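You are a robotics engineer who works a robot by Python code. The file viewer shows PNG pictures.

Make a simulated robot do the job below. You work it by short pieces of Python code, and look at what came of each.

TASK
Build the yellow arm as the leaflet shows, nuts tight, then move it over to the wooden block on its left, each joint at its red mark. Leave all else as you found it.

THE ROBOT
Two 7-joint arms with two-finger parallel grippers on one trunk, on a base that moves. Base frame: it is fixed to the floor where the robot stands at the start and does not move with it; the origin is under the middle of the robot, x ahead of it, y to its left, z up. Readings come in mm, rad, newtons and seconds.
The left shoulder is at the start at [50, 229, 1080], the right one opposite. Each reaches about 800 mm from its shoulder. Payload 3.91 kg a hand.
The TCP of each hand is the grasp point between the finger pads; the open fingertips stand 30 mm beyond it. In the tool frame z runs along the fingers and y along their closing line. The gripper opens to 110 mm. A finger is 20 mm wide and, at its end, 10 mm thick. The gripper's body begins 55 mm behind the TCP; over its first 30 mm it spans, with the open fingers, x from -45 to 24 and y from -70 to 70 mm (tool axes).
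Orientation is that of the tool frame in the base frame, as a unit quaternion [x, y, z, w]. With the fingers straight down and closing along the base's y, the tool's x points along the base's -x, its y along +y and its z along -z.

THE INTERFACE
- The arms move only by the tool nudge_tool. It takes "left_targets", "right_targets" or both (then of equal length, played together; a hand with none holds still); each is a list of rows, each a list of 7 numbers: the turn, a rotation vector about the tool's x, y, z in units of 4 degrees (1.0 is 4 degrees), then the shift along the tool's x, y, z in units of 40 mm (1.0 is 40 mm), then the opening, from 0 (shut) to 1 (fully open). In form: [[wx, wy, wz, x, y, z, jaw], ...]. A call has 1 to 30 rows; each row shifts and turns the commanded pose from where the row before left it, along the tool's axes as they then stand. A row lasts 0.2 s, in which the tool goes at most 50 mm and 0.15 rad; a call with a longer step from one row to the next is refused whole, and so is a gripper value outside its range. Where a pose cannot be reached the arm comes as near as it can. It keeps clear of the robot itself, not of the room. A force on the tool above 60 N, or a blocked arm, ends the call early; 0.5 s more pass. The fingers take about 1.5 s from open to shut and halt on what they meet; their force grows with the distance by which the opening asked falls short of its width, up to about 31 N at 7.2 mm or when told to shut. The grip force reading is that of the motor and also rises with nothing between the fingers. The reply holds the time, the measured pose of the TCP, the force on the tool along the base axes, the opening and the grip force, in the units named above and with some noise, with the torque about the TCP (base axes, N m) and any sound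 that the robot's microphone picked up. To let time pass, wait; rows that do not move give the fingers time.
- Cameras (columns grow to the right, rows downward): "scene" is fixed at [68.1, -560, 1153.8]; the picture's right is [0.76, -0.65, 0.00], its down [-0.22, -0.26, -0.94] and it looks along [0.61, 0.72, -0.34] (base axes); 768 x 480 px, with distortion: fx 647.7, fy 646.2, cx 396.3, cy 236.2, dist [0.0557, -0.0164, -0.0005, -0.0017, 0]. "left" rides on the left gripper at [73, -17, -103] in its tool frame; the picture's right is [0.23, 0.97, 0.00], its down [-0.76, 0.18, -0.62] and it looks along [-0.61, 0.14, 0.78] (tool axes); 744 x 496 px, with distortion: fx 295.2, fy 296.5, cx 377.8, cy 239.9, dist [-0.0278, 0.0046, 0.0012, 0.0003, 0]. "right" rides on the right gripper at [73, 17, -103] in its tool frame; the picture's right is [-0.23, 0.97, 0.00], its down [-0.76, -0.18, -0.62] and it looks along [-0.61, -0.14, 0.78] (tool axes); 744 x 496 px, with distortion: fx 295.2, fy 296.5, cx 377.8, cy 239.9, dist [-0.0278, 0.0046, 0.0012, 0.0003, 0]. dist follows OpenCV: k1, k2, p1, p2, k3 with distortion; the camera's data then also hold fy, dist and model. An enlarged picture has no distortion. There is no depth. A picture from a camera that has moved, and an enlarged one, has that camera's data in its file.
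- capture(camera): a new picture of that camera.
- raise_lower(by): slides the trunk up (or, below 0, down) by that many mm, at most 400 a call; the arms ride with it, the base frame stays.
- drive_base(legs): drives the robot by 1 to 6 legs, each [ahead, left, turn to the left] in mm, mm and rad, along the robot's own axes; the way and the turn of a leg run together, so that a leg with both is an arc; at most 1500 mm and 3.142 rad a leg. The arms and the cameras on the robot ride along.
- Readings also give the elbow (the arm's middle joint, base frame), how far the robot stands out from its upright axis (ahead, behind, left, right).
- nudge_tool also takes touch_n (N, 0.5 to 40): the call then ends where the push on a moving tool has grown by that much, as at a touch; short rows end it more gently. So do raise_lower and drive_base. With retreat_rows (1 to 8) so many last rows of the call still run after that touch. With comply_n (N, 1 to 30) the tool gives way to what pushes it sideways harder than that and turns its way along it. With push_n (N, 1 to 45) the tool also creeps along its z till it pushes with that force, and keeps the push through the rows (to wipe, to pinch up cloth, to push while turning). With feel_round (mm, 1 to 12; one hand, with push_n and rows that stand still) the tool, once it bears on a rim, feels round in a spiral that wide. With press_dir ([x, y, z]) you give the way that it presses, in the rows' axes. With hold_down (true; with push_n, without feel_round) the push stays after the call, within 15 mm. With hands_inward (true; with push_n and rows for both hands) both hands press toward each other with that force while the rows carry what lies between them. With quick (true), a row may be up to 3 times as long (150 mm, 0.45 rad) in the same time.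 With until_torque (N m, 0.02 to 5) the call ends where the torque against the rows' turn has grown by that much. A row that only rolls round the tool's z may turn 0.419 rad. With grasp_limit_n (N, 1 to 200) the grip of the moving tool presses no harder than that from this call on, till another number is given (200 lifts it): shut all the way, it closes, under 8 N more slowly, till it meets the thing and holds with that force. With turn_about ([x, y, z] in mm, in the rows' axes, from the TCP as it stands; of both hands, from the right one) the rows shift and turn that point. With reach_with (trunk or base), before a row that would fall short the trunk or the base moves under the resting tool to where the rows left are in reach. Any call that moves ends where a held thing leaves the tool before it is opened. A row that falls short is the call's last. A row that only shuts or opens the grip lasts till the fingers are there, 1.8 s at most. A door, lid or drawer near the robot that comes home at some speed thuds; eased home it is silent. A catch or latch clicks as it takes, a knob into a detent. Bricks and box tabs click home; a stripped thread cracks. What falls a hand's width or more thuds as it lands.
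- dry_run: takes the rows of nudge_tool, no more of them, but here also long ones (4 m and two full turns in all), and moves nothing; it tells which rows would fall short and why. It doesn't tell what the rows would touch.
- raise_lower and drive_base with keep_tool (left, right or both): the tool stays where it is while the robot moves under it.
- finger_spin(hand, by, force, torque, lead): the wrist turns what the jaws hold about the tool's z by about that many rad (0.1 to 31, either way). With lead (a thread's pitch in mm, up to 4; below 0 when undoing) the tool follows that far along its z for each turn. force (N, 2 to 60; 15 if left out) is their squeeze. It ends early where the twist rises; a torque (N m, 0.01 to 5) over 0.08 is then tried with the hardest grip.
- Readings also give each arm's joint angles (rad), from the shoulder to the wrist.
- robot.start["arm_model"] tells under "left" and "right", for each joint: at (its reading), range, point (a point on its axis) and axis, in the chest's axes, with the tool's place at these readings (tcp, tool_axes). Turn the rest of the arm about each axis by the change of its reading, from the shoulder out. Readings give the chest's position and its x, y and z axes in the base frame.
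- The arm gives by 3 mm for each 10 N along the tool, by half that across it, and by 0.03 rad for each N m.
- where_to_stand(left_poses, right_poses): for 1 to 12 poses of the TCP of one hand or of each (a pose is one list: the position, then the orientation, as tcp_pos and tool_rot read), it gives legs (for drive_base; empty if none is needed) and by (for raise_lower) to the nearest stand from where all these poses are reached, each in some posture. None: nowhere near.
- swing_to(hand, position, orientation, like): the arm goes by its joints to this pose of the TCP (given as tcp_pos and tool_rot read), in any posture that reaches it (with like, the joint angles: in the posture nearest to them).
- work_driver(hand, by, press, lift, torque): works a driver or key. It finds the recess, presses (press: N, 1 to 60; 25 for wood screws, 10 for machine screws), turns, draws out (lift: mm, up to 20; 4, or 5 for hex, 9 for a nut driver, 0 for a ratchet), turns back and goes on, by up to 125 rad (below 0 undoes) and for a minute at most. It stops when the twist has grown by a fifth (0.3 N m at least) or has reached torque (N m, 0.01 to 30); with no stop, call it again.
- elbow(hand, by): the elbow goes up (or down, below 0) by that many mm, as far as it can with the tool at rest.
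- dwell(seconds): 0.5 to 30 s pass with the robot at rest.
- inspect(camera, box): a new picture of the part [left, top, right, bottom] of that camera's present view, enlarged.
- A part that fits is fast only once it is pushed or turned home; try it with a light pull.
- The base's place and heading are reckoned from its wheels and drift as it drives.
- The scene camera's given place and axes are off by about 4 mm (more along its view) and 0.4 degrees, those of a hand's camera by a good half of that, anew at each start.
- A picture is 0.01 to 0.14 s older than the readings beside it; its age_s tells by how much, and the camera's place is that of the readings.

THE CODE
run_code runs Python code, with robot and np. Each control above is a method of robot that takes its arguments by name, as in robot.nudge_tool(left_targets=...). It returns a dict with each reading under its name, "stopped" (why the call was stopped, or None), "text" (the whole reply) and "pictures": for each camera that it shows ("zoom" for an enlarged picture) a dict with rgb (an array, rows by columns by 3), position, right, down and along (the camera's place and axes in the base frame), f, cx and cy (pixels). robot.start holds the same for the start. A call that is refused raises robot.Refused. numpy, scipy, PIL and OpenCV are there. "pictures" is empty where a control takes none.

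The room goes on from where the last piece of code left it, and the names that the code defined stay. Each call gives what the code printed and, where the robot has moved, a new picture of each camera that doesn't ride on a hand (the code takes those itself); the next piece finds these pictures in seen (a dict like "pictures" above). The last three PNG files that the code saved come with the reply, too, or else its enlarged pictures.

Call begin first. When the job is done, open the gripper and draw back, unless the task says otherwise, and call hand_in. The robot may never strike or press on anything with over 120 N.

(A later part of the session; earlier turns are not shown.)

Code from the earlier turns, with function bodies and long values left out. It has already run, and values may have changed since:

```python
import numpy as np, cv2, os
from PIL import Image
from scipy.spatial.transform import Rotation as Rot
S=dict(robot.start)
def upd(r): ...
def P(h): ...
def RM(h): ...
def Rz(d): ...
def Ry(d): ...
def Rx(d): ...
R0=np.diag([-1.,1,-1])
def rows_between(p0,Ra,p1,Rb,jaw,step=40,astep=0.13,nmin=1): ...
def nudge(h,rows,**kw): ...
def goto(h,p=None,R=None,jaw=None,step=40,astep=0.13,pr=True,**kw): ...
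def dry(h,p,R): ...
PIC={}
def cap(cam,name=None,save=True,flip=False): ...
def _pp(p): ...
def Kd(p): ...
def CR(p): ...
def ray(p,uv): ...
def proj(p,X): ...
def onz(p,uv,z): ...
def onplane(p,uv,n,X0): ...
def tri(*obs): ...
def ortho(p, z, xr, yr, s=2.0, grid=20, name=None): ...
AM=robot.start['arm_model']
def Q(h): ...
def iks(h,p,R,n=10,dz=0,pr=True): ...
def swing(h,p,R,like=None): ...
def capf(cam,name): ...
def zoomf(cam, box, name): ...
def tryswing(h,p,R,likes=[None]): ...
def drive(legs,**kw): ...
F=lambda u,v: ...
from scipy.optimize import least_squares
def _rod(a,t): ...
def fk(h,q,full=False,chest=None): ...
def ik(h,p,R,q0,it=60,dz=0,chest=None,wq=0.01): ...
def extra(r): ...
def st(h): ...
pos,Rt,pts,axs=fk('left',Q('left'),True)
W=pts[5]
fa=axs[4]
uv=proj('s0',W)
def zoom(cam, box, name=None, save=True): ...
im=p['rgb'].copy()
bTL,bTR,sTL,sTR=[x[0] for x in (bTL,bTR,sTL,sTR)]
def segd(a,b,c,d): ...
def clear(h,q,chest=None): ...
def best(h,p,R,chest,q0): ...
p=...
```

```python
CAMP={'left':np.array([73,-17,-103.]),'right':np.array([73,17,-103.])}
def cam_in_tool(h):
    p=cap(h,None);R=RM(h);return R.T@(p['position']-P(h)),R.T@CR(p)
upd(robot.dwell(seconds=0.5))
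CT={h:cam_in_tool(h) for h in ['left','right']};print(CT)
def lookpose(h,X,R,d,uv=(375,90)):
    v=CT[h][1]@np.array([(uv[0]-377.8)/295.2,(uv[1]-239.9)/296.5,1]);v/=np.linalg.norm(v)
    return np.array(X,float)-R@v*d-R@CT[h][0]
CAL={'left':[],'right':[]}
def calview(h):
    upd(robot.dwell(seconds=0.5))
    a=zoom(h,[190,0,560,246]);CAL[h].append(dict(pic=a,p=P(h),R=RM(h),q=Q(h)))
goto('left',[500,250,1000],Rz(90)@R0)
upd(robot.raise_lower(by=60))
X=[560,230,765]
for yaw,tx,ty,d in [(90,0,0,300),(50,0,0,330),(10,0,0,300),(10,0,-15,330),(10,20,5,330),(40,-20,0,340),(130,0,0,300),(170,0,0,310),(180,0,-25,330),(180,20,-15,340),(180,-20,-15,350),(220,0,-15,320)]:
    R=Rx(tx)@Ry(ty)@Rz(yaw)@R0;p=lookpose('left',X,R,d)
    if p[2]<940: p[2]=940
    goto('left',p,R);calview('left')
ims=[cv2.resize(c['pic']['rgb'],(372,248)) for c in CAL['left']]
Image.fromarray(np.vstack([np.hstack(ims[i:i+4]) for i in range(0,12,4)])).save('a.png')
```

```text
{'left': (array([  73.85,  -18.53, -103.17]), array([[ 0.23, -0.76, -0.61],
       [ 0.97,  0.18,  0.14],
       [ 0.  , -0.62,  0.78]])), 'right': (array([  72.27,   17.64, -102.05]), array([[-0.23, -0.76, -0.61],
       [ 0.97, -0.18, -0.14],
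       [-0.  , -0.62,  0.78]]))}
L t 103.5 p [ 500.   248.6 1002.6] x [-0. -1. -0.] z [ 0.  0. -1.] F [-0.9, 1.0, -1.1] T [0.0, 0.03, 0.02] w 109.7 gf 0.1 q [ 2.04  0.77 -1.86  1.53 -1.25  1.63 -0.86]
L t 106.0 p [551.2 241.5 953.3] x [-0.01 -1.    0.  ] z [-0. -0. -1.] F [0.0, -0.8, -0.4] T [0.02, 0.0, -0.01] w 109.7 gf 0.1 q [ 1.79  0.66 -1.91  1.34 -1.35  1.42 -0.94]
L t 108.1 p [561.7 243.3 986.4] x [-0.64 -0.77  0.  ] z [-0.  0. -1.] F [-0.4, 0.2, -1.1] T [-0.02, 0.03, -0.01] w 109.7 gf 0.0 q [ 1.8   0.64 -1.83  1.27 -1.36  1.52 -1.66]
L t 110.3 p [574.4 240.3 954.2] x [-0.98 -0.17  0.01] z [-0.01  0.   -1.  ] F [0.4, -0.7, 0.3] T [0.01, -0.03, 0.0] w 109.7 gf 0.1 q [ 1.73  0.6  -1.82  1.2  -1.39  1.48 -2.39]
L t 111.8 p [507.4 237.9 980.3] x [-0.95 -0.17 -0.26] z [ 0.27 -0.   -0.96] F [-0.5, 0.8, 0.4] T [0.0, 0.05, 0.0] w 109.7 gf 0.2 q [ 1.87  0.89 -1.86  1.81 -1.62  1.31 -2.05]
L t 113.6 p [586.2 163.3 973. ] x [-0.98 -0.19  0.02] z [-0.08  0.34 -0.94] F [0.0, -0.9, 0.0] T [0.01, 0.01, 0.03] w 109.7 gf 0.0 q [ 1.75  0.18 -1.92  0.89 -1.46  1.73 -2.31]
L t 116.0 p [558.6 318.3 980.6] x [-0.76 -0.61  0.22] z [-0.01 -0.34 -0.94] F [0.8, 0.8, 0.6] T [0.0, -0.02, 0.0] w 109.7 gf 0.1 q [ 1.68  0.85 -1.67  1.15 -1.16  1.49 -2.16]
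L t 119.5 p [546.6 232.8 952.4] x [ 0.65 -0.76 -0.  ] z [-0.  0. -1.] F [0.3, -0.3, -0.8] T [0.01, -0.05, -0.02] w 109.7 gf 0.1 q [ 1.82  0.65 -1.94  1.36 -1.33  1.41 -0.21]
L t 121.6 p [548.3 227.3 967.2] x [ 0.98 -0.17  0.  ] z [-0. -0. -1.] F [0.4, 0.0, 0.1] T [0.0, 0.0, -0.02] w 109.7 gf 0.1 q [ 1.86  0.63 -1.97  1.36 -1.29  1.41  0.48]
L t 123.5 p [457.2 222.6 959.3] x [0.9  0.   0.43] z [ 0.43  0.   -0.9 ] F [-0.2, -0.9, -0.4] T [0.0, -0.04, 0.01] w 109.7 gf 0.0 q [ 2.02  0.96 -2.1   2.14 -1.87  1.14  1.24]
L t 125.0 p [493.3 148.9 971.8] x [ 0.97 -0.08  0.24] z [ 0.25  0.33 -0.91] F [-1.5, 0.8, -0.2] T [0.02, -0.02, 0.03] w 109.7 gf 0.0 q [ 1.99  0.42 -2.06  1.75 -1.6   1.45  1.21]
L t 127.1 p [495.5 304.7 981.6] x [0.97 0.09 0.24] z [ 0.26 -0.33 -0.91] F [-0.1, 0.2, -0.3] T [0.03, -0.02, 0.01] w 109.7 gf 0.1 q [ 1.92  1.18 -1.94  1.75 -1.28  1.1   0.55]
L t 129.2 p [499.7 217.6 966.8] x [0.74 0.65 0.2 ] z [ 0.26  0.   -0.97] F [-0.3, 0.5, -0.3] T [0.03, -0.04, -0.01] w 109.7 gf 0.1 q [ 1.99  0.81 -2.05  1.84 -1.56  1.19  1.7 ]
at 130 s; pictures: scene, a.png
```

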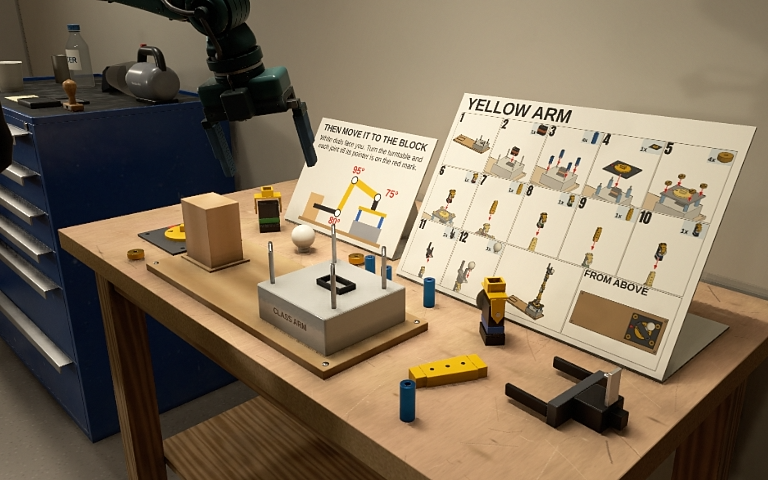

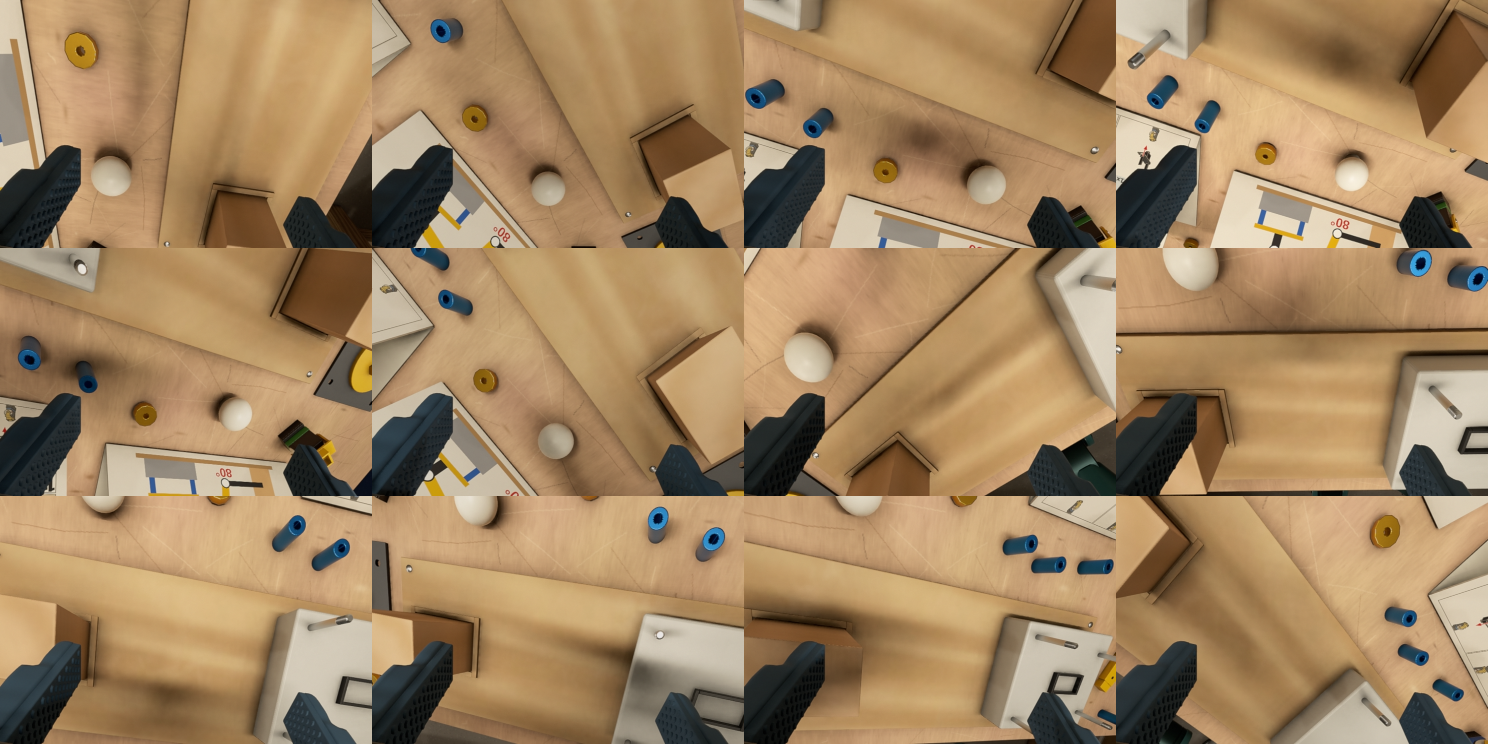

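```python
for c in CAL['left']:
    print(c['R'].T@(c['pic']['position']-c['p']),np.degrees(Rot.from_matrix(CT['left'][1].T@c['R'].T@CR(c['pic'])).as_rotvec()),c['pic']['f'],c['pic']['cx'],c['pic']['cy'],c['pic']['rgb'].shape)
def hp(im,s=6):
    g=cv2.cvtColor(im,cv2.COLOR_RGB2GRAY).astype(np.float32)+5
    g=np.log(g);return cv2.GaussianBlur(g,(0,0),0.8)-cv2.GaussianBlur(g,(0,0),s)
O=[ortho(c['pic'],760,(540,720),(80,420),2.0,0) for c in CAL['left']]
Image.fromarray(np.vstack([np.hstack([np.clip(hp(O[i])*1500+128,0,255).astype(np.uint8) for i in r]) for r in [(0,1),(2,9)]])).save('a.png')
```

```text
[  72.29  -17.   -101.65] [-0.15  0.18 -0.05] 577.6 378.0 484.9 (500, 744, 3)
[  73.43  -18.21 -102.06] [-0.23  0.01  0.04] 577.6 378.0 484.9 (500, 744, 3)
[  72.17  -16.99 -102.93] [-0.23  0.1  -0.01] 577.6 378.0 484.9 (500, 744, 3)
[  71.88  -18.02 -101.18] [-0.12  0.07  0.23] 577.6 378.0 484.9 (500, 744, 3)
[  71.53  -17.05 -103.01] [-0.05  0.07 -0.04] 577.6 378.0 484.9 (500, 744, 3)
[  71.51  -18.78 -102.71] [-0.11  0.1   0.02] 577.6 378.0 484.9 (500, 744, 3)
[  73.05  -19.47 -103.7 ] [-0.01  0.03  0.18] 577.6 378.0 484.9 (500, 744, 3)
[  73.63  -15.9  -101.42] [-0.27  0.02  0.09] 577.6 378.0 484.9 (500, 744, 3)
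[  75.55  -18.13 -103.24] [-0.22  0.01 -0.01] 577.6 378.0 484.9 (500, 744, 3)
[  74.14  -18.04 -102.39] [-0.1   0.22  0.04] 577.6 378.0 484.9 (500, 744, 3)
[  73.9   -16.56 -102.38] [-0.08 -0.05  0.09] 577.6 378.0 484.9 (500, 744, 3)
[  74.8   -16.29 -102.21] [-0.08  0.02  0.1 ] 577.6 378.0 484.9 (500, 744, 3)
at 130 s; pictures: a.png
```

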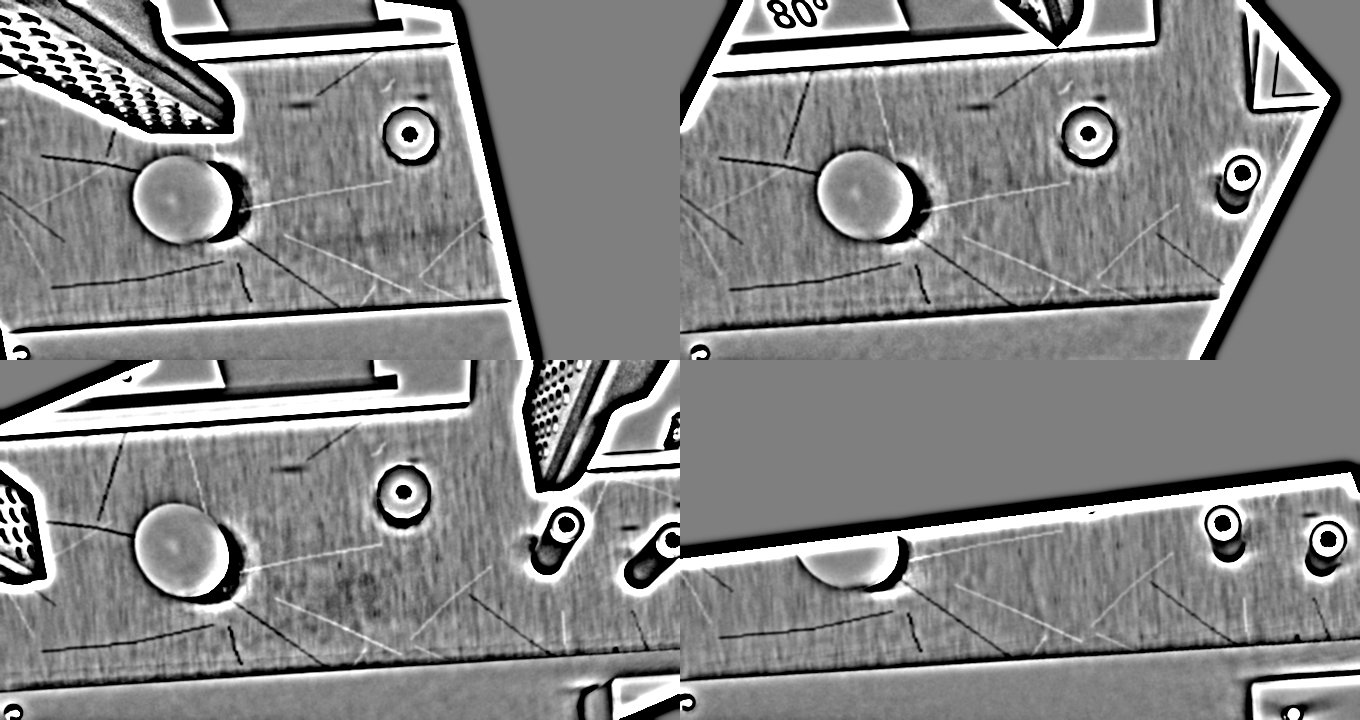

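```python
def tex(p,z,xr,yr,s=2.0):
    im=ortho(p,z,xr,yr,s,0)
    f=im.astype(np.float32)+1
    rg=f[...,0]/f[...,1];gb=f[...,1]/f[...,2]
    h=hp(im,4)
    m=(im.max(2)>50)&(rg>1.12)&(rg<1.6)&(gb<1.6)&(gb>1.05)&(np.abs(cv2.GaussianBlur(h,(0,0),1.5))<0.07)
    m=cv2.erode(m.astype(np.uint8),np.ones((11,11)))>0
    return np.clip(h,-.05,.05)*m,m
def match(pics,z,xr,yr,s=2.0,half=24,srch=18,stepp=26,thr=0.5):
    T=[tex(p,z,xr,yr,s) for p in pics];H,W=T[0][0].shape;tracks=[]
    for r in range(half+srch,H-half-srch,stepp):
        for c in range(half+srch,W-half-srch,stepp):
            sc=[t[0][r-half:r+half,c-half:c+half].std()*(t[1][r-half:r+half,c-half:c+half].mean()>0.9) for t in T]
            good=[i for i in range(len(T)) if sc[i]>0]
            if len(good)<2: continue
            i0=sorted(good,key=lambda i:sc[i])[len(good)//2]
            tp=T[i0][0][r-half:r+half,c-half:c+half];tr={}
            for i in good:
                res=cv2.matchTemplate(T[i][0][r-half-srch:r+half+srch,c-half-srch:c+half+srch],tp,cv2.TM_CCOEFF_NORMED)
                _,mx,_,(u,v)=cv2.minMaxLoc(res)
                if mx<thr or not(0<u<2*srch and 0<v<2*srch): continue
                r2=res.copy();cv2.circle(r2,(u,v),4,-1,-1)
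                if r2.max()>0.8*mx: continue
                du=0.5*(res[v,u-1]-res[v,u+1])/(res[v,u-1]-2*mx+res[v,u+1]);dv=0.5*(res[v-1,u]-res[v+1,u])/(res[v-1,u]-2*mx+res[v+1,u])
                tr[i]=np.array([xr[1]-(r+v+dv-srch)/s,yr[1]-(c+u+du-srch)/s,z])
            if len(tr)>=2: tracks.append(tr)
    return tracks
pics=[c['pic'] for c in CAL['left']]
tr=match(pics,760,(540,720),(60,440))
print(len(tr),[sum(i in t for t in tr) for i in range(12)])
def handeye(h,views,tracks,mode):
    obs=[(k,i,CR(views[i]['pic']).T@(X-views[i]['pic']['position'])) for k,t in enumerate(tracks) for i,X in t.items()]
    ks=np.array([o[0] for o in obs]);iv=np.array([o[1] for o in obs]);V=np.array([o[2] for o in obs])
    if mode=='cam': Cp=np.array([v['pic']['position'] for v in views]);CRs=np.array([CR(v['pic']) for v in views])
    else: Cp=np.array([v['p']+v['R']@CAMP[h] for v in views]);CRs=np.array([v['R']@CT[h][1] for v in views])
    def f(x):
        dR=Rot.from_rotvec(x[3:6]/300).as_matrix()
        o=(Cp+CRs@x[:3])[iv];d=np.einsum('nij,nj->ni',CRs[iv],V@dR.T)
        X=(o+d*((x[6]-o[:,2])/d[:,2])[:,None])[:,:2]
        M=np.stack([np.bincount(ks,X[:,j])/np.bincount(ks) for j in range(2)],1)
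        return (X-M[ks]).ravel()
    r=least_squares(lambda x:np.r_[f(x),x[:6]*0.3],np.r_[np.zeros(6),760],loss='soft_l1')
    e=f(r.x).reshape(-1,2);e0=f(np.r_[np.zeros(6),760])
    print(mode,r.x,'rms0 %.2f rms %.2f'%(e0.std(),e.std()))
    print(np.array([np.median(e[iv==i],0) if (iv==i).any() else [0,0] for i in range(len(views))]).T)
    return r.x
xa=handeye('left',CAL['left'],tr,'cam');xb=handeye('left',CAL['left'],tr,'tcp')
```

```text
123 [68, 91, 82, 76, 82, 78, 42, 27, 53, 50, 37, 36]
cam [ -2.81   0.88  -3.08  -3.26   0.9    1.99 758.44] rms0 2.17 rms 0.60
[[-1.14 -0.09  0.29 -0.46  0.28  0.73  0.89 -0.82 -0.15  0.04  0.13  0.02]
 [-0.77 -0.3   0.84 -0.41 -0.25  0.09  0.62 -0.47  0.32  0.74 -0.75  0.31]]
tcp [ -1.99   4.09  -5.66  -2.23   0.11   2.58 757.77] rms0 2.44 rms 0.54
[[ 0.76 -0.02  0.08 -0.15  0.1  -0.19 -0.3   0.42 -0.57  0.02  0.46 -0.65]
 [-1.    0.33  0.41  0.04 -0.18  0.05 -0.1   0.85 -0.7   1.15 -0.68 -0.13]]
at 130 s; pictures: none, as the robot has not moved
```

```python
for i in range(5):
    upd(robot.dwell(seconds=0.5));p=cap('left');p2=cap('left')
    print(P('left'),S['left_tool_rot'],p['position'],p2['position'],p['along'].round(4)*100,S['chest position'],fk('left',Q('left'))[0])
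```

```text
[499.6 217.8 967.1] [0.931, 0.34, 0.124, 0.044] [ 518.1  278.3 1078.1] [ 518.1  278.3 1078.1] [-15.59 -49.71 -85.35] [-1.6, -1.0, 1132.0] [499.67 218.17 968.74]
[499.6 217.8 967. ] [0.931, 0.34, 0.124, 0.044] [ 518.1  278.3 1078. ] [ 518.1  278.3 1078. ] [-15.59 -49.71 -85.35] [-1.6, -1.0, 1132.0] [499.67 218.17 968.74]
[499.6 217.8 967. ] [0.931, 0.34, 0.124, 0.044] [ 518.1  278.3 1078. ] [ 518.1  278.3 1078. ] [-15.59 -49.71 -85.35] [-1.6, -1.0, 1132.0] [499.67 218.17 968.74]
[499.6 217.8 967. ] [0.931, 0.34, 0.124, 0.044] [ 518.1  278.3 1078. ] [ 518.1  278.3 1078. ] [-15.59 -49.71 -85.35] [-1.6, -1.0, 1132.0] [499.67 218.17 968.74]
[499.6 217.8 967. ] [0.931, 0.34, 0.124, 0.044] [ 518.1  278.3 1078. ] [ 518.1  278.3 1078. ] [-15.59 -49.71 -85.35] [-1.6, -1.0, 1132.0] [499.67 218.17 968.74]
at 132 s; pictures: scene
```

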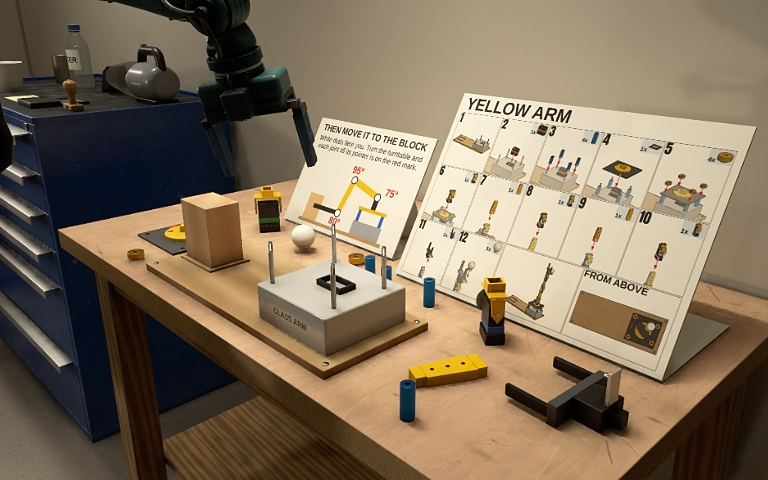

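```python
goto('left',[560,240,940],Rz(90)@R0)
V=[]
for d in [(0,0,0),(3,0,0),(0,3,0),(-3,0,0),(0,-3,0),(0,0,-20),(0,0,20),(20,0,0),(-20,0,0)]:
    R=RM('left');nudge('left',[[0,0,0,*(R.T@np.array(d)/40),1.0]])
    upd(robot.dwell(seconds=0.5))
    a=zoom('left',[190,0,560,246]);V.append(dict(pic=a,p=P('left'),R=RM('left'),q=Q('left'),fk=fk('left',Q('left'))[0]))
    print(d,P('left'),a['position']-P('left'),V[-1]['fk']-P('left'),S['chest position'])
tr2=match([v['pic'] for v in V],760,(540,720),(160,440))
print(len(tr2))
for i in range(len(V)): print(i,np.median([t[i]-t[0] for t in tr2 if i in t and 0 in t],0))
```

```text
L t 136.4 p [562.1 240.8 940. ] x [-0. -1.  0.] z [ 0. -0. -1.] F [0.4, -0.2, -0.6] T [-0.01, 0.01, 0.01] w 109.7 gf 0.0 q [ 1.77  0.63 -1.92  1.28 -1.35  1.39 -0.96]
(0, 0, 0) [562.2 240.7 940.4] [ 19.2 -72.7 103.5] [-1.1   1.36  0.94] [-1.4, 0.7, 1134.0]
(3, 0, 0) [564.7 240.6 942.5] [ 19.  -72.7 101.3] [ 0.19  1.23 -0.65] [-1.4, 0.7, 1134.0]
(0, 3, 0) [565.1 244.4 941.8] [ 17.6 -73.9 101.9] [-0.34  0.21  0.92] [-1.4, 0.7, 1134.0]
(-3, 0, 0) [562.  242.8 940.9] [ 16.9 -73.1 102.7] [-0.68  1.53  1.01] [-1.4, 0.7, 1134.0]
(0, -3, 0) [562.9 239.9 942.3] [ 15.4 -73.9 101.1] [-1.93  1.36 -0.  ] [-1.4, 0.7, 1134.0]
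(0, 0, -20) [559. 240. 922.] [ 18.4 -73.5 103. ] [1.25 0.85 1.13] [-1.4, 0.7, 1134.0]
(0, 0, 20) [562.  239.7 941.9] [ 16.8 -73.6 101.3] [-0.85  1.62  0.01] [-1.4, 0.7, 1134.0]
(20, 0, 0) [581.  241.2 942.2] [ 17.  -73.2 102.9] [ 0.28  1.58 -0.05] [-1.4, 0.7, 1134.0]
(-20, 0, 0) [561.  240.2 941.3] [ 18.3 -72.  102.5] [0.32 2.55 0.65] [-1.4, 0.7, 1134.0]
74
0 [0. 0. 0.]
1 [-0.61  0.3   0.  ]
2 [-1.39  0.44  0.  ]
3 [-2.29 -0.6   0.  ]
4 [-1.98 -1.59  0.  ]
5 [-1.71  0.12  0.  ]
6 [-2.56 -1.44  0.  ]
7 [-2.99  0.03  0.  ]
8 [-1.79 -0.35  0.  ]
at 146 s; pictures: scene, 232_zoom.png, 235_zoom.png, 238_zoom.png
```

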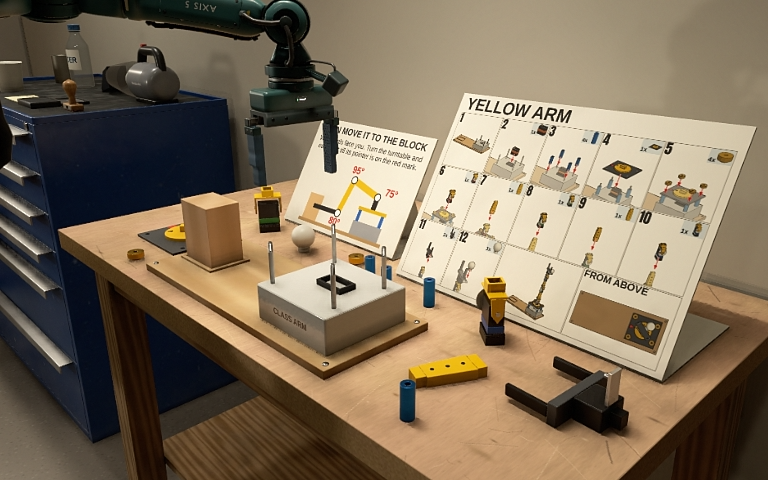

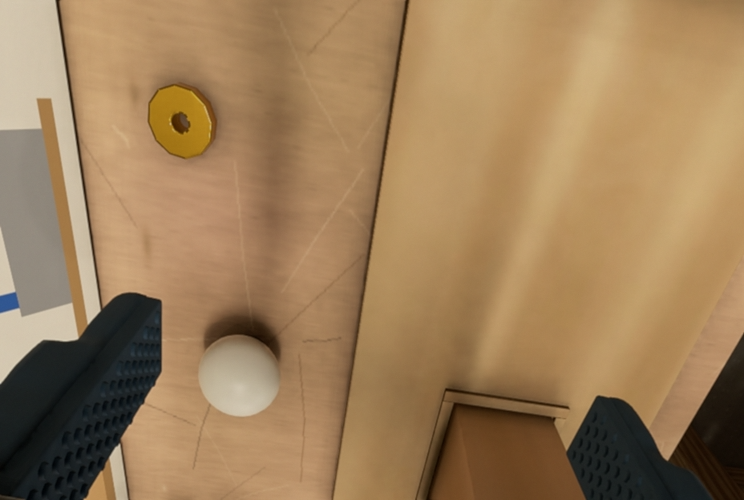

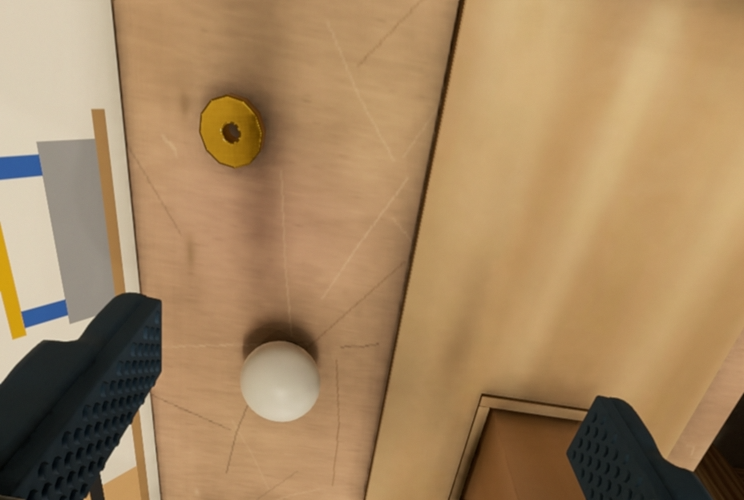

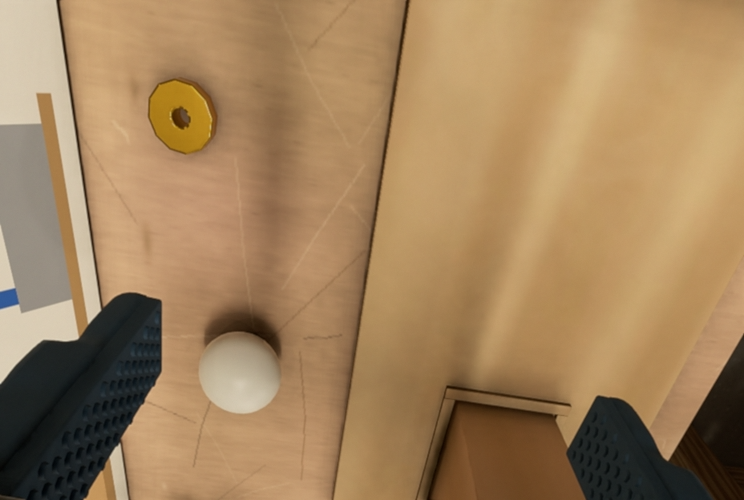

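```python
print(S['trunk travel left (down, up)'],S['chest axes'])
BASE=[-1.0,-0.5,0.0]   # my own estimate x,y,heading(deg)
def chest(): 
    d,u=S['trunk travel left (down, up)'];return [BASE[0],BASE[1],(780-d+1283-u)/2,BASE[2]]
for v in CAL['left']:
    v['p0'],v['R0']=v['p'],v['R']
    v['p'],v['R']=fk('left',v['q'],chest=chest())
    print(v['p']-v['p0'],np.degrees(Rot.from_matrix(v['R']@v['R0'].T).as_rotvec()))
def nomcam(h):
    M=np.array({'left':[[0.23,0.97,0],[-0.76,0.18,-0.62],[-0.61,0.14,0.78]],'right':[[-0.23,0.97,0],[-0.76,-0.18,-0.62],[-0.61,-0.14,0.78]]}[h]).T
    u,s,vt=np.linalg.svd(M);return u@vt
xb=handeye('left',CAL['left'],tr,'tcp')
```

```text
[-351.0, 152.0] [[1.0, -0.0006, 0.0], [0.0006, 1.0, 0.0], [0.0, 0.0, 1.0]]
[-0.24  2.57 -3.51] [0.01 0.15 0.24]
[-0.34  0.85 -2.82] [ 0.18 -0.02 -0.02]
[-0.61  0.2  -0.28] [ 0.11 -0.22  0.03]
[ 0.52  0.65 -0.55] [ 0.15 -0.09  0.12]
[-0.07  1.47 -0.82] [-0.05  0.06  0.18]
[ 0.29 -0.45 -2.25] [ 0.06  0.11 -0.12]
[0.56 1.66 0.36] [-0.03 -0.02  0.07]
[-0.09  0.63 -2.49] [-0.09  0.16  0.06]
[ 0.96  1.5  -0.65] [0.08 0.13 0.07]
[-0.15  0.93 -0.48] [-0.1   0.03  0.06]
[-0.22  1.33 -1.42] [ 0.07 -0.07 -0.03]
[0.54 1.17 0.74] [ 0.06 -0.07 -0.01]
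tcp [ -1.59   0.41   0.98  -2.49   3.41  -4.42 758.75] rms0 2.46 rms 0.53
[[-0.37 -0.32  0.47  0.37  0.16 -0.85  0.58  0.38 -0.45 -0.17  0.31  0.47]
 [-0.53  0.37  0.02  0.16 -0.33 -0.48  0.49  0.09  0.04  0.19  0.6  -0.28]]
at 146 s; pictures: none, as the robot has not moved
```

```python
def FP(h): return fk(h,Q(h),chest=chest())
Prd=lambda h: np.array(S[h+'_tcp_pos'],float)
Rrd=lambda h: Rot.from_quat(S[h+'_tool_rot']).as_matrix()
def P(h): return FP(h)[0]
def RM(h): return FP(h)[1]
def calview(h):
    upd(robot.dwell(seconds=0.5))
    a=zoom(h,[190,0,560,246]);CAL[h].append(dict(pic=a,p=P(h),R=RM(h),q=Q(h),p0=Prd(h),R0=Rrd(h)))
for yaw,tx,ty,d in [(90,0,0,420),(180,0,-10,430),(20,0,0,440)]:
    R=Rx(tx)@Ry(ty)@Rz(yaw)@R0;p=lookpose('left',[600,250,760],R,d);p[0]=min(p[0],570)
    goto('left',p,R);calview('left')
goto('left',[400,480,1080],Rz(90)@R0)
print(Q('right'))
goto('right',[250,-540,1100],Rz(-60)@R0)
goto('right',[450,-350,1020],Rz(-60)@R0)
```

```text
L t 147.1 p [ 569.43  239.32 1072.  ] x [-0. -1. -0.] z [-0.  0. -1.] F [1.3, -0.4, 0.4] T [-0.01, 0.03, -0.05] w 109.7 gf 0.0 q [ 1.97  0.56 -1.85  1.13 -1.24  1.66 -1.04]
L t 150.6 p [ 556.77  247.27 1072.42] x [0.98 0.01 0.17] z [ 0.17  0.01 -0.98] F [0.0, -0.3, 0.3] T [0.01, 0.03, 0.0] w 109.7 gf 0.0 q [ 2.09  0.68 -1.98  1.4  -1.28  1.44  0.65]
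L t 156.0 p [ 569.23  248.03 1089.62] x [-0.94 -0.34 -0.  ] z [ 0. -0. -1.] F [0.1, 0.1, 0.8] T [0.0, -0.02, 0.03] w 109.7 gf 0.1 q [ 1.95  0.57 -1.77  1.1  -1.29  1.72 -2.28]
L t 158.9 p [ 399.42  477.17 1081.51] x [ 0. -1.  0.] z [-0. -0. -1.] F [0.2, 0.3, 1.0] T [0.01, 0.0, 0.0] w 109.7 gf 0.0 q [ 2.18  1.36 -1.84  1.61 -1.43  1.9  -1.32]
[ 1.4   2.56 -1.02  1.85 -1.29  1.96 -2.18]
R t 160.7 p [ 251.68 -539.25 1097.59] x [-0.5   0.87 -0.  ] z [-0. -0. -1.] F [0.5, -0.2, 0.5] T [0.01, 0.03, -0.02] w 110.1 gf 0.1 q [ 0.87  2.05 -0.65  1.84 -1.2   1.74 -2.13]
R t 162.9 p [ 446.63 -347.88 1023.03] x [-0.5   0.86  0.01] z [-0.01  0.   -1.  ] F [1.0, 0.0, -0.1] T [-0.01, -0.01, 0.0] w 110.1 gf 0.1 q [-0.59  2.28  0.47  1.74 -1.02  1.27 -1.65]
at 163 s; pictures: scene, 242_zoom.png, 245_zoom.png, 248_zoom.png
```

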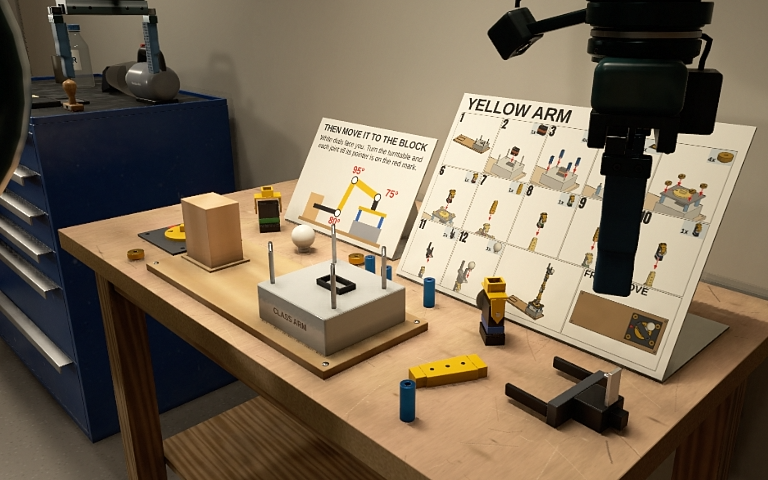

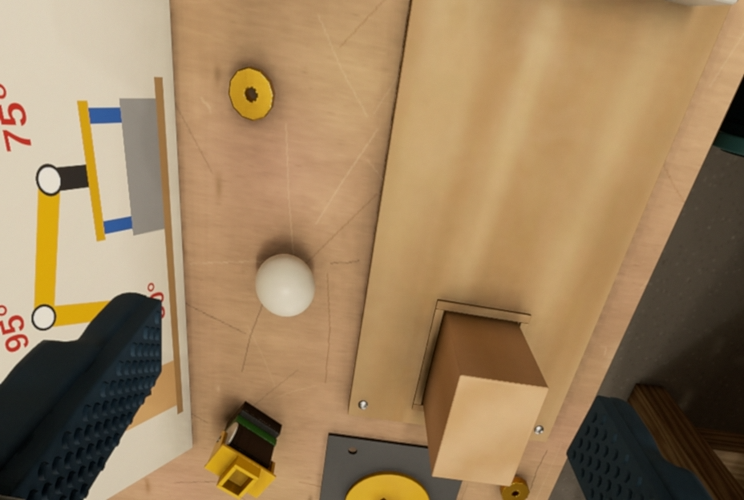

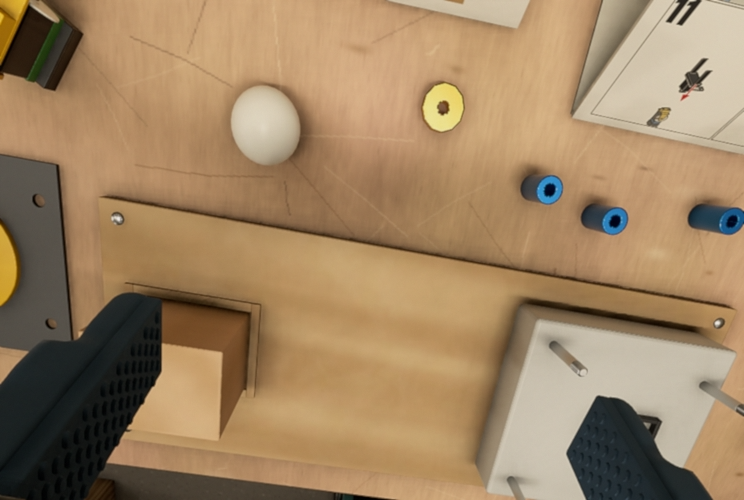

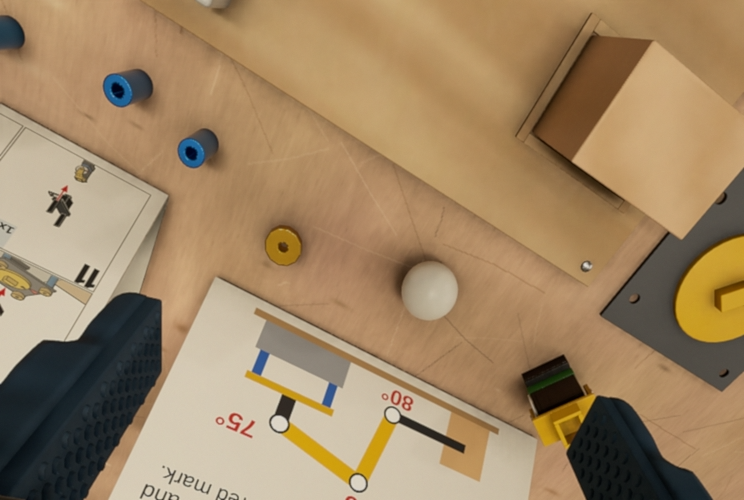

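```python
X=[490,-190,760]
for yaw,tx,ty,d in [(-90,0,0,290),(-50,0,0,330),(-10,0,0,290),(-10,0,-15,330),(-10,-20,5,330),(-40,20,0,340),(-20,0,0,430),(-90,0,0,420),(-130,0,0,300),(-170,0,0,310),(-180,0,-22,330),(-180,-20,-15,340),(-180,20,-15,350),(-180,0,-5,430),(-220,0,-15,320)]:
    R=Rx(tx)@Ry(ty)@Rz(yaw)@R0;p=lookpose('right',X,R,d)
    if p[2]<930: p[2]=930
    goto('right',p,R);calview('right')
ims=[cv2.resize(c['pic']['rgb'],(300,200)) for c in CAL['right']]
Image.fromarray(np.vstack([np.hstack(ims[i:i+5]) for i in range(0,15,5)])).save('a.png')
```

```text
R t 164.3 p [ 489.89 -207.22  942.62] x [0.   1.   0.01] z [ 0.01  0.01 -1.  ] F [0.5, -0.6, 0.0] T [0.02, 0.02, 0.04] w 110.1 gf 0.0 q [-1.01  2.57  0.76  1.67 -1.1   1.09 -0.79]
R t 166.5 p [ 494.02 -195.82  981.74] x [-0.64  0.77  0.  ] z [ 0.  0. -1.] F [-0.3, -0.6, -0.2] T [0.0, 0.03, 0.0] w 110.1 gf 0.1 q [-1.01  2.55  0.89  1.63 -1.11  1.24 -1.47]
R t 168.6 p [ 504.6  -195.1   940.98] x [-0.98  0.17 -0.  ] z [ 0. -0. -1.] F [0.3, -0.2, 1.0] T [-0.01, 0.03, -0.01] w 110.1 gf 0.0 q [-1.15  2.55  0.95  1.58 -1.21  1.21 -2.15]
R t 170.1 p [ 440.93 -193.18  975.83] x [-0.95  0.18 -0.26] z [ 0.26 -0.   -0.96] F [-0.3, -0.5, 0.4] T [-0.02, -0.04, 0.0] w 110.1 gf 0.1 q [-0.92  2.38  0.89  2.07 -1.51  1.09 -1.77]
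R t 171.6 p [ 470.9  -161.79  973.71] x [-0.98  0.16 -0.14] z [ 0.11 -0.15 -0.98] F [0.6, -1.4, -0.4] T [-0.01, 0.03, 0.01] w 110.1 gf 0.0 q [-1.16  2.56  1.13  1.79 -1.44  1.4  -1.84] right hand out of reach, approached as far as the arm can: row 2 (row 2: joint 1, 2 at its end (1 is at the shoulder); short by 9.0 mm and 0.035 rad)
R t 173.7 p [ 495.26 -272.4   975.32] x [-0.76  0.61  0.22] z [ 0.    0.35 -0.94] F [-0.9, -1.0, -0.1] T [0.03, -0.02, 0.02] w 110.1 gf 0.0 q [-1.01  2.25  0.82  1.57 -0.88  1.14 -2.05]
R t 175.4 p [ 479.54 -179.78 1076.63] x [-0.94  0.34  0.  ] z [-0. -0. -1.] F [0.3, 0.4, -0.4] T [-0.02, 0.02, 0.01] w 110.1 gf 0.1 q [-0.87  2.57  1.    1.59 -1.    1.44 -1.99]
R t 178.3 p [ 495.01 -179.54 1069.75] x [0. 1. 0.] z [ 0.  0. -1.] F [-0.1, -0.2, -0.3] T [-0.03, -0.02, -0.02] w 110.1 gf 0.1 q [-0.95  2.57  1.07  1.54 -1.06  1.47 -0.76]
R t 180.3 p [ 479.2  -199.82  951.12] x [ 0.65  0.76 -0.  ] z [-0. -0. -1.] F [0.9, 0.5, 0.0] T [0.01, -0.05, -0.01] w 110.1 gf 0.2 q [-1.06  2.52  0.88  1.71 -1.18  1.19 -0.01]
R t 182.4 p [ 479.83 -190.5   961.15] x [0.98 0.17 0.01] z [ 0.01  0.   -1.  ] F [0.5, -0.8, 0.3] T [0.0, 0.02, -0.03] w 110.1 gf 0.1 q [-0.99  2.57  0.82  1.7  -1.11  1.14  0.67]
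R t 184.2 p [ 399.88 -189.78  963.92] x [ 0.93 -0.    0.38] z [ 0.38 -0.   -0.93] F [-0.5, -0.3, -0.6] T [0.02, -0.01, 0.01] w 110.1 gf 0.0 q [-0.78  2.4   0.72  2.31 -1.74  0.96  1.5 ]
R t 185.6 p [ 414.32 -142.57  964.35] x [0.95 0.06 0.29] z [ 0.3  -0.21 -0.93] F [0.1, -0.2, -0.6] T [-0.01, -0.03, -0.01] w 110.1 gf 0.0 q [-1.16  2.56  1.16  2.12 -1.69  1.43  1.48] right hand out of reach, approached as far as the arm can: row 2 (row 2: joint 1, 2 at its end (1 is at the shoulder); short by 4.0 mm and 0.017 rad)
R t 187.7 p [ 423.56 -270.43  977.5 ] x [ 0.97 -0.09  0.24] z [ 0.26  0.33 -0.91] F [-0.1, 0.3, 0.7] T [-0.01, 0.05, 0.01] w 110.1 gf 0.1 q [-0.86  1.89  0.83  2.08 -1.33  0.99  0.75]
R t 189.4 p [ 478.12 -195.57 1079.18] x [1.   0.   0.09] z [ 0.09 -0.   -1.  ] F [0.0, -0.6, 0.2] T [0.03, 0.02, 0.0] w 110.1 gf 0.0 q [-0.82  2.5   0.97  1.68 -1.07  1.37  0.83]
R t 192.1 p [ 427.98 -183.66  963.81] x [ 0.74 -0.65  0.2 ] z [ 0.26 -0.   -0.97] F [0.2, 0.2, 0.7] T [-0.01, -0.01, 0.01] w 110.1 gf 0.0 q [-0.85  2.45  0.78  2.12 -1.5   0.98  1.97]
at 193 s; pictures: scene, a.png
```

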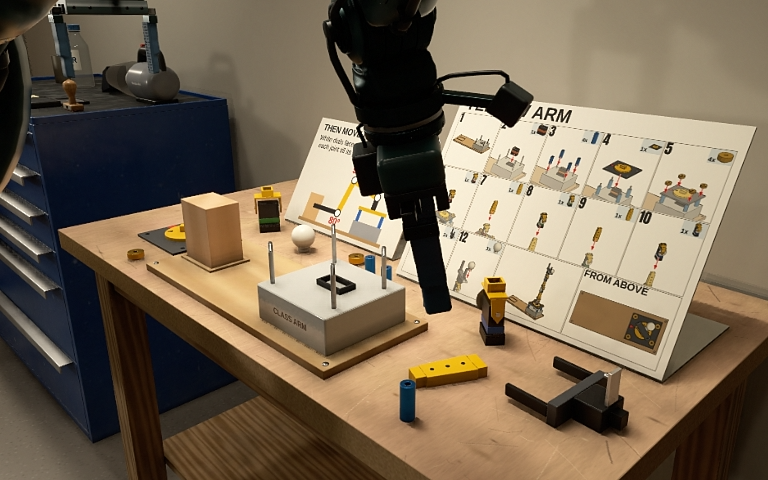

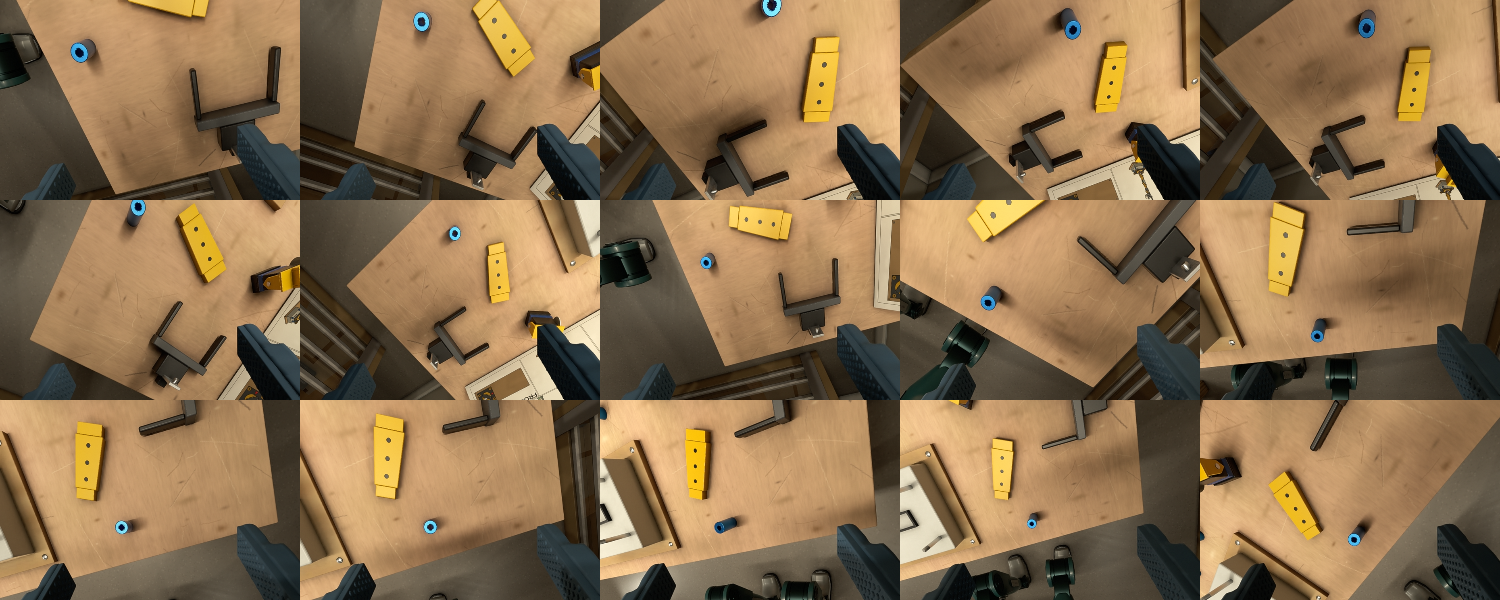

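```python
NOMR={}
for h in CAL:
    NOMR[h]=Rot.from_matrix([v['R0'].T@CR(v['pic']) for v in CAL[h]]).mean().as_matrix()
    print(h,NOMR[h].T.round(4)*100,np.mean([v['R0'].T@(v['pic']['position']-v['p0']) for v in CAL[h]],0),'fk-tcp',np.mean([v['p']-v['p0'] for v in CAL[h]],0),np.std([v['p']-v['p0'] for v in CAL[h]],0))
def ba(h,views,tracks):
    obs=[(k,i,CR(views[i]['pic']).T@(X-views[i]['pic']['position'])) for k,t in enumerate(tracks) for i,X in t.items()]
    ks=np.array([o[0] for o in obs]);iv=np.array([o[1] for o in obs]);V=np.array([o[2] for o in obs]);n=len(views)
    Rt=[];Cp=[]
    for v in views:
        Rc=CR(v['pic'])@NOMR[h].T
        R=Rot.from_matrix([v['R'],v['R0'],Rc]).mean([0.6,0.2,0.2]).as_matrix()
        p=0.6*v['p']+0.2*v['p0']+0.2*(v['pic']['position']-R@CAMP[h])
        Rt.append(R);Cp.append(p)
    Rt=np.array(Rt);Cp=np.array(Cp)
    def f(x,raw=False):
        dv=x[7:].reshape(n,6)
        R=Rot.from_rotvec(dv[:,3:]/300).as_matrix()@Rt
        Rc=R@(Rot.from_rotvec(x[3:6]/300).as_matrix()@NOMR[h])
        o=(Cp+dv[:,:3]+R@(CAMP[h]+x[:3]))[iv];d=np.einsum('nij,nj->ni',Rc[iv],V)
        X=(o+d*((x[6]-o[:,2])/d[:,2])[:,None])[:,:2]
        M=np.stack([np.bincount(ks,X[:,j])/np.bincount(ks) for j in range(2)],1)
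        e=(X-M[ks]).ravel()
        if raw: return e
        e=e/0.25;e=e/np.sqrt(1+np.abs(e)/1.5)
        return np.r_[e*0.6,x[:3]/2.5,x[3:6]/1.5,(dv/[.4,.4,.5,.3,.3,.3]).ravel()]
    r=least_squares(f,np.r_[np.zeros(6),760,np.zeros(6*n)])
    e=f(r.x,True);cov=np.linalg.inv(r.jac.T@r.jac)
    print(h,r.x[:7],'sd',np.sqrt(np.diag(cov))[:7],'med abs %.2f'%np.median(np.abs(e)),'view rms',r.x[7:].reshape(n,6).std(0))
    return r.x
TR={}
TR['left']=match([c['pic'] for c in CAL['left']],760,(540,720),(60,440))
TR['right']=match([c['pic'] for c in CAL['right']],760,(390,680),(-340,-30),thr=0.45)
XM={}
for h in CAL:
    print(len(TR[h]),[sum(i in t for t in TR[h]) for i in range(15)]);XM[h]=ba(h,CAL[h],TR[h])
```

```text
left [[ 22.77  97.37  -0.03]
 [-76.12  17.78 -62.36]
 [-60.72  14.22  78.17]] [  73.16  -17.69 -102.39] fk-tcp [ 0.07  0.92 -0.96] [0.45 0.74 1.25]
right [[-22.69  97.39  -0.01]
 [-76.17 -17.75 -62.31]
 [-60.69 -14.13  78.21]] [  72.95   16.95 -102.52] fk-tcp [ 0.57  0.87 -0.62] [0.57 0.58 1.06]
129 [68, 91, 86, 73, 85, 78, 42, 27, 53, 53, 36, 37, 77, 79, 101]
left [ -1.33  -1.29  -2.08  -0.96  -1.19   0.07 758.53] sd [0.4  0.3  1.13 0.23 0.3  0.84 0.57] med abs 0.04 view rms [0.21 0.2  0.37 0.11 0.1  0.14]
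259 [109, 146, 139, 169, 158, 155, 190, 154, 114, 120, 148, 146, 125, 156, 141]
right [  0.86   1.85  -0.25  -0.68   0.48  -1.05 759.77] sd [0.3  0.24 1.07 0.17 0.19 0.66 0.63] med abs 0.03 view rms [0.23 0.18 0.45 0.09 0.15 0.19]
at 193 s; pictures: none, as the robot has not moved
```

```python
MT={h:(CAMP[h]+XM[h][:3],Rot.from_rotvec(XM[h][3:6]/300).as_matrix()@NOMR[h]) for h in XM}
ZT=759.0
def setpose(p,h,tp,tR):
    p=dict(p);Rc=tR@MT[h][1];p['position']=tp+tR@MT[h][0];p['right'],p['down'],p['along']=Rc.T;p['tp'],p['tR'],p['hand']=tp,tR,h;return p
def fixold(p,h):
    if 'tp' in p: return p
    tR=CR(p)@NOMR[h].T;return setpose(p,h,np.array(p['position'])-tR@CAMP[h],tR)
for k,h in [('l0','left'),('l1','left'),('l2','left'),('bk1','left'),('bk2','left'),('bk1z','left'),('r0','right'),('r1','right'),('u1','left'),('u2','left')]: PIC[k]=fixold(PIC[k],h)
SCFIX=None
def _fin(p,cam,name,save):
    if cam!='scene': p=setpose(p,cam,P(cam),RM(cam))
    elif SCFIX is not None: p=dict(p);p['position']=SCFIX[0];p['right'],p['down'],p['along']=SCFIX[1].T
    if name:
        PIC[name]=p
        if save: Image.fromarray(p['rgb']).save(name+'.png')
    return p
def cap(cam,name=None,save=True): return _fin(robot.capture(camera=cam)['pictures'][cam],cam,name,save)
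def zoom(cam, box, name=None, save=True):
    Wd,Hd=(768,480) if cam=='scene' else (744,496)
    b=[int(np.clip(box[0],0,Wd)),int(np.clip(box[1],0,Hd)),int(np.clip(box[2],0,Wd)),int(np.clip(box[3],0,Hd))]
    return _fin(robot.inspect(camera=cam, box=b)['pictures']['zoom'],cam,name,save)
def zoomat(cam,X,mm,name=None,save=True):
    p=cap(cam);uv=proj(p,X);d=(np.array(X)-p['position'])@p['along'];w=max(mm/d*p['f'],124 if cam!='scene' else 128)/2
    return zoom(cam,[uv[0]-w,uv[1]-w/1.5,uv[0]+w,uv[1]+w/1.5],name,save)
print('bTL',tri(('bk2',(307,177)),('bk1z',(345,303)),('r1',(694,357))))
print('bTR',tri(('bk2',(641,227)),('bk1',(739,252)),('l1',(12,353))))
print('sTR',tri(('bk1z',(173,335)),('r1',(689,298))))
print('sTL',tri(('bk2',(12,160)),('bk1',(132,188))))
print('servo shaft',tri(('bk1z',(395,258)),('bk2',(381,173))))
print('red top',tri(('bk1z',(586,241)),('bk2',(438,166))))
print('table back',onz('bk2',(0,77),ZT),onz('bk2',(537,165),ZT))
goto('right',[450,-330,1050],Rz(-180)@R0)
goto('right',[480,-380,1100],Rz(-90)@R0)
dry('right',[620,-450,1080],Rz(40)@Ry(-20)@R0)
o=iks('right',[680,-420,1050],Rz(45)@Ry(-20)@R0,n=10)
```

```text
bTL (array([ 815.78,  146.43, 1025.21]), array([0.73, 0.9 , 0.49]))
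bTR (array([ 841.06, -274.87, 1023.51]), array([2.04, 0.82, 1.39]))
sTR (array([804.54, 194.44, 945.63]), array([1.91, 1.91]))
sTL (array([784.31, 491.88, 948.34]), array([0.57, 0.57]))
servo shaft (array([902.11,  44.13, 800.39]), array([0.96, 0.96]))
red top (array([918.11, -44.45, 858.14]), array([0.81, 0.81]))
table back [945.26 731.44 759.  ] [1008.36 -299.82  759.  ]
R t 194.5 p [ 448.3  -331.49 1047.17] x [ 1.  0. -0.] z [-0. -0. -1.] F [-0.2, 0.3, 0.6] T [-0.02, 0.03, 0.01] w 110.1 gf 0.0 q [-0.75  2.17  0.81  1.73 -1.16  1.48  0.57]
R t 197.5 p [ 481.58 -377.31 1100.85] x [-0.  1.  0.] z [-0.  0. -1.] F [-0.1, 0.9, -0.7] T [-0.03, 0.01, 0.01] w 110.1 gf 0.0 q [-0.81  2.2   0.94  1.44 -1.16  1.66 -1.19]
right hand would fall short: row 5, 6 (row 5: joint 1, 7 at its end (1 is at the shoulder); short by 22.0 mm and 0.314 rad; another posture of the arm reaches the last pose; with reach_with the robot looks for a place from which the rows are in reach)
   none
at 197 s; pictures: scene
```

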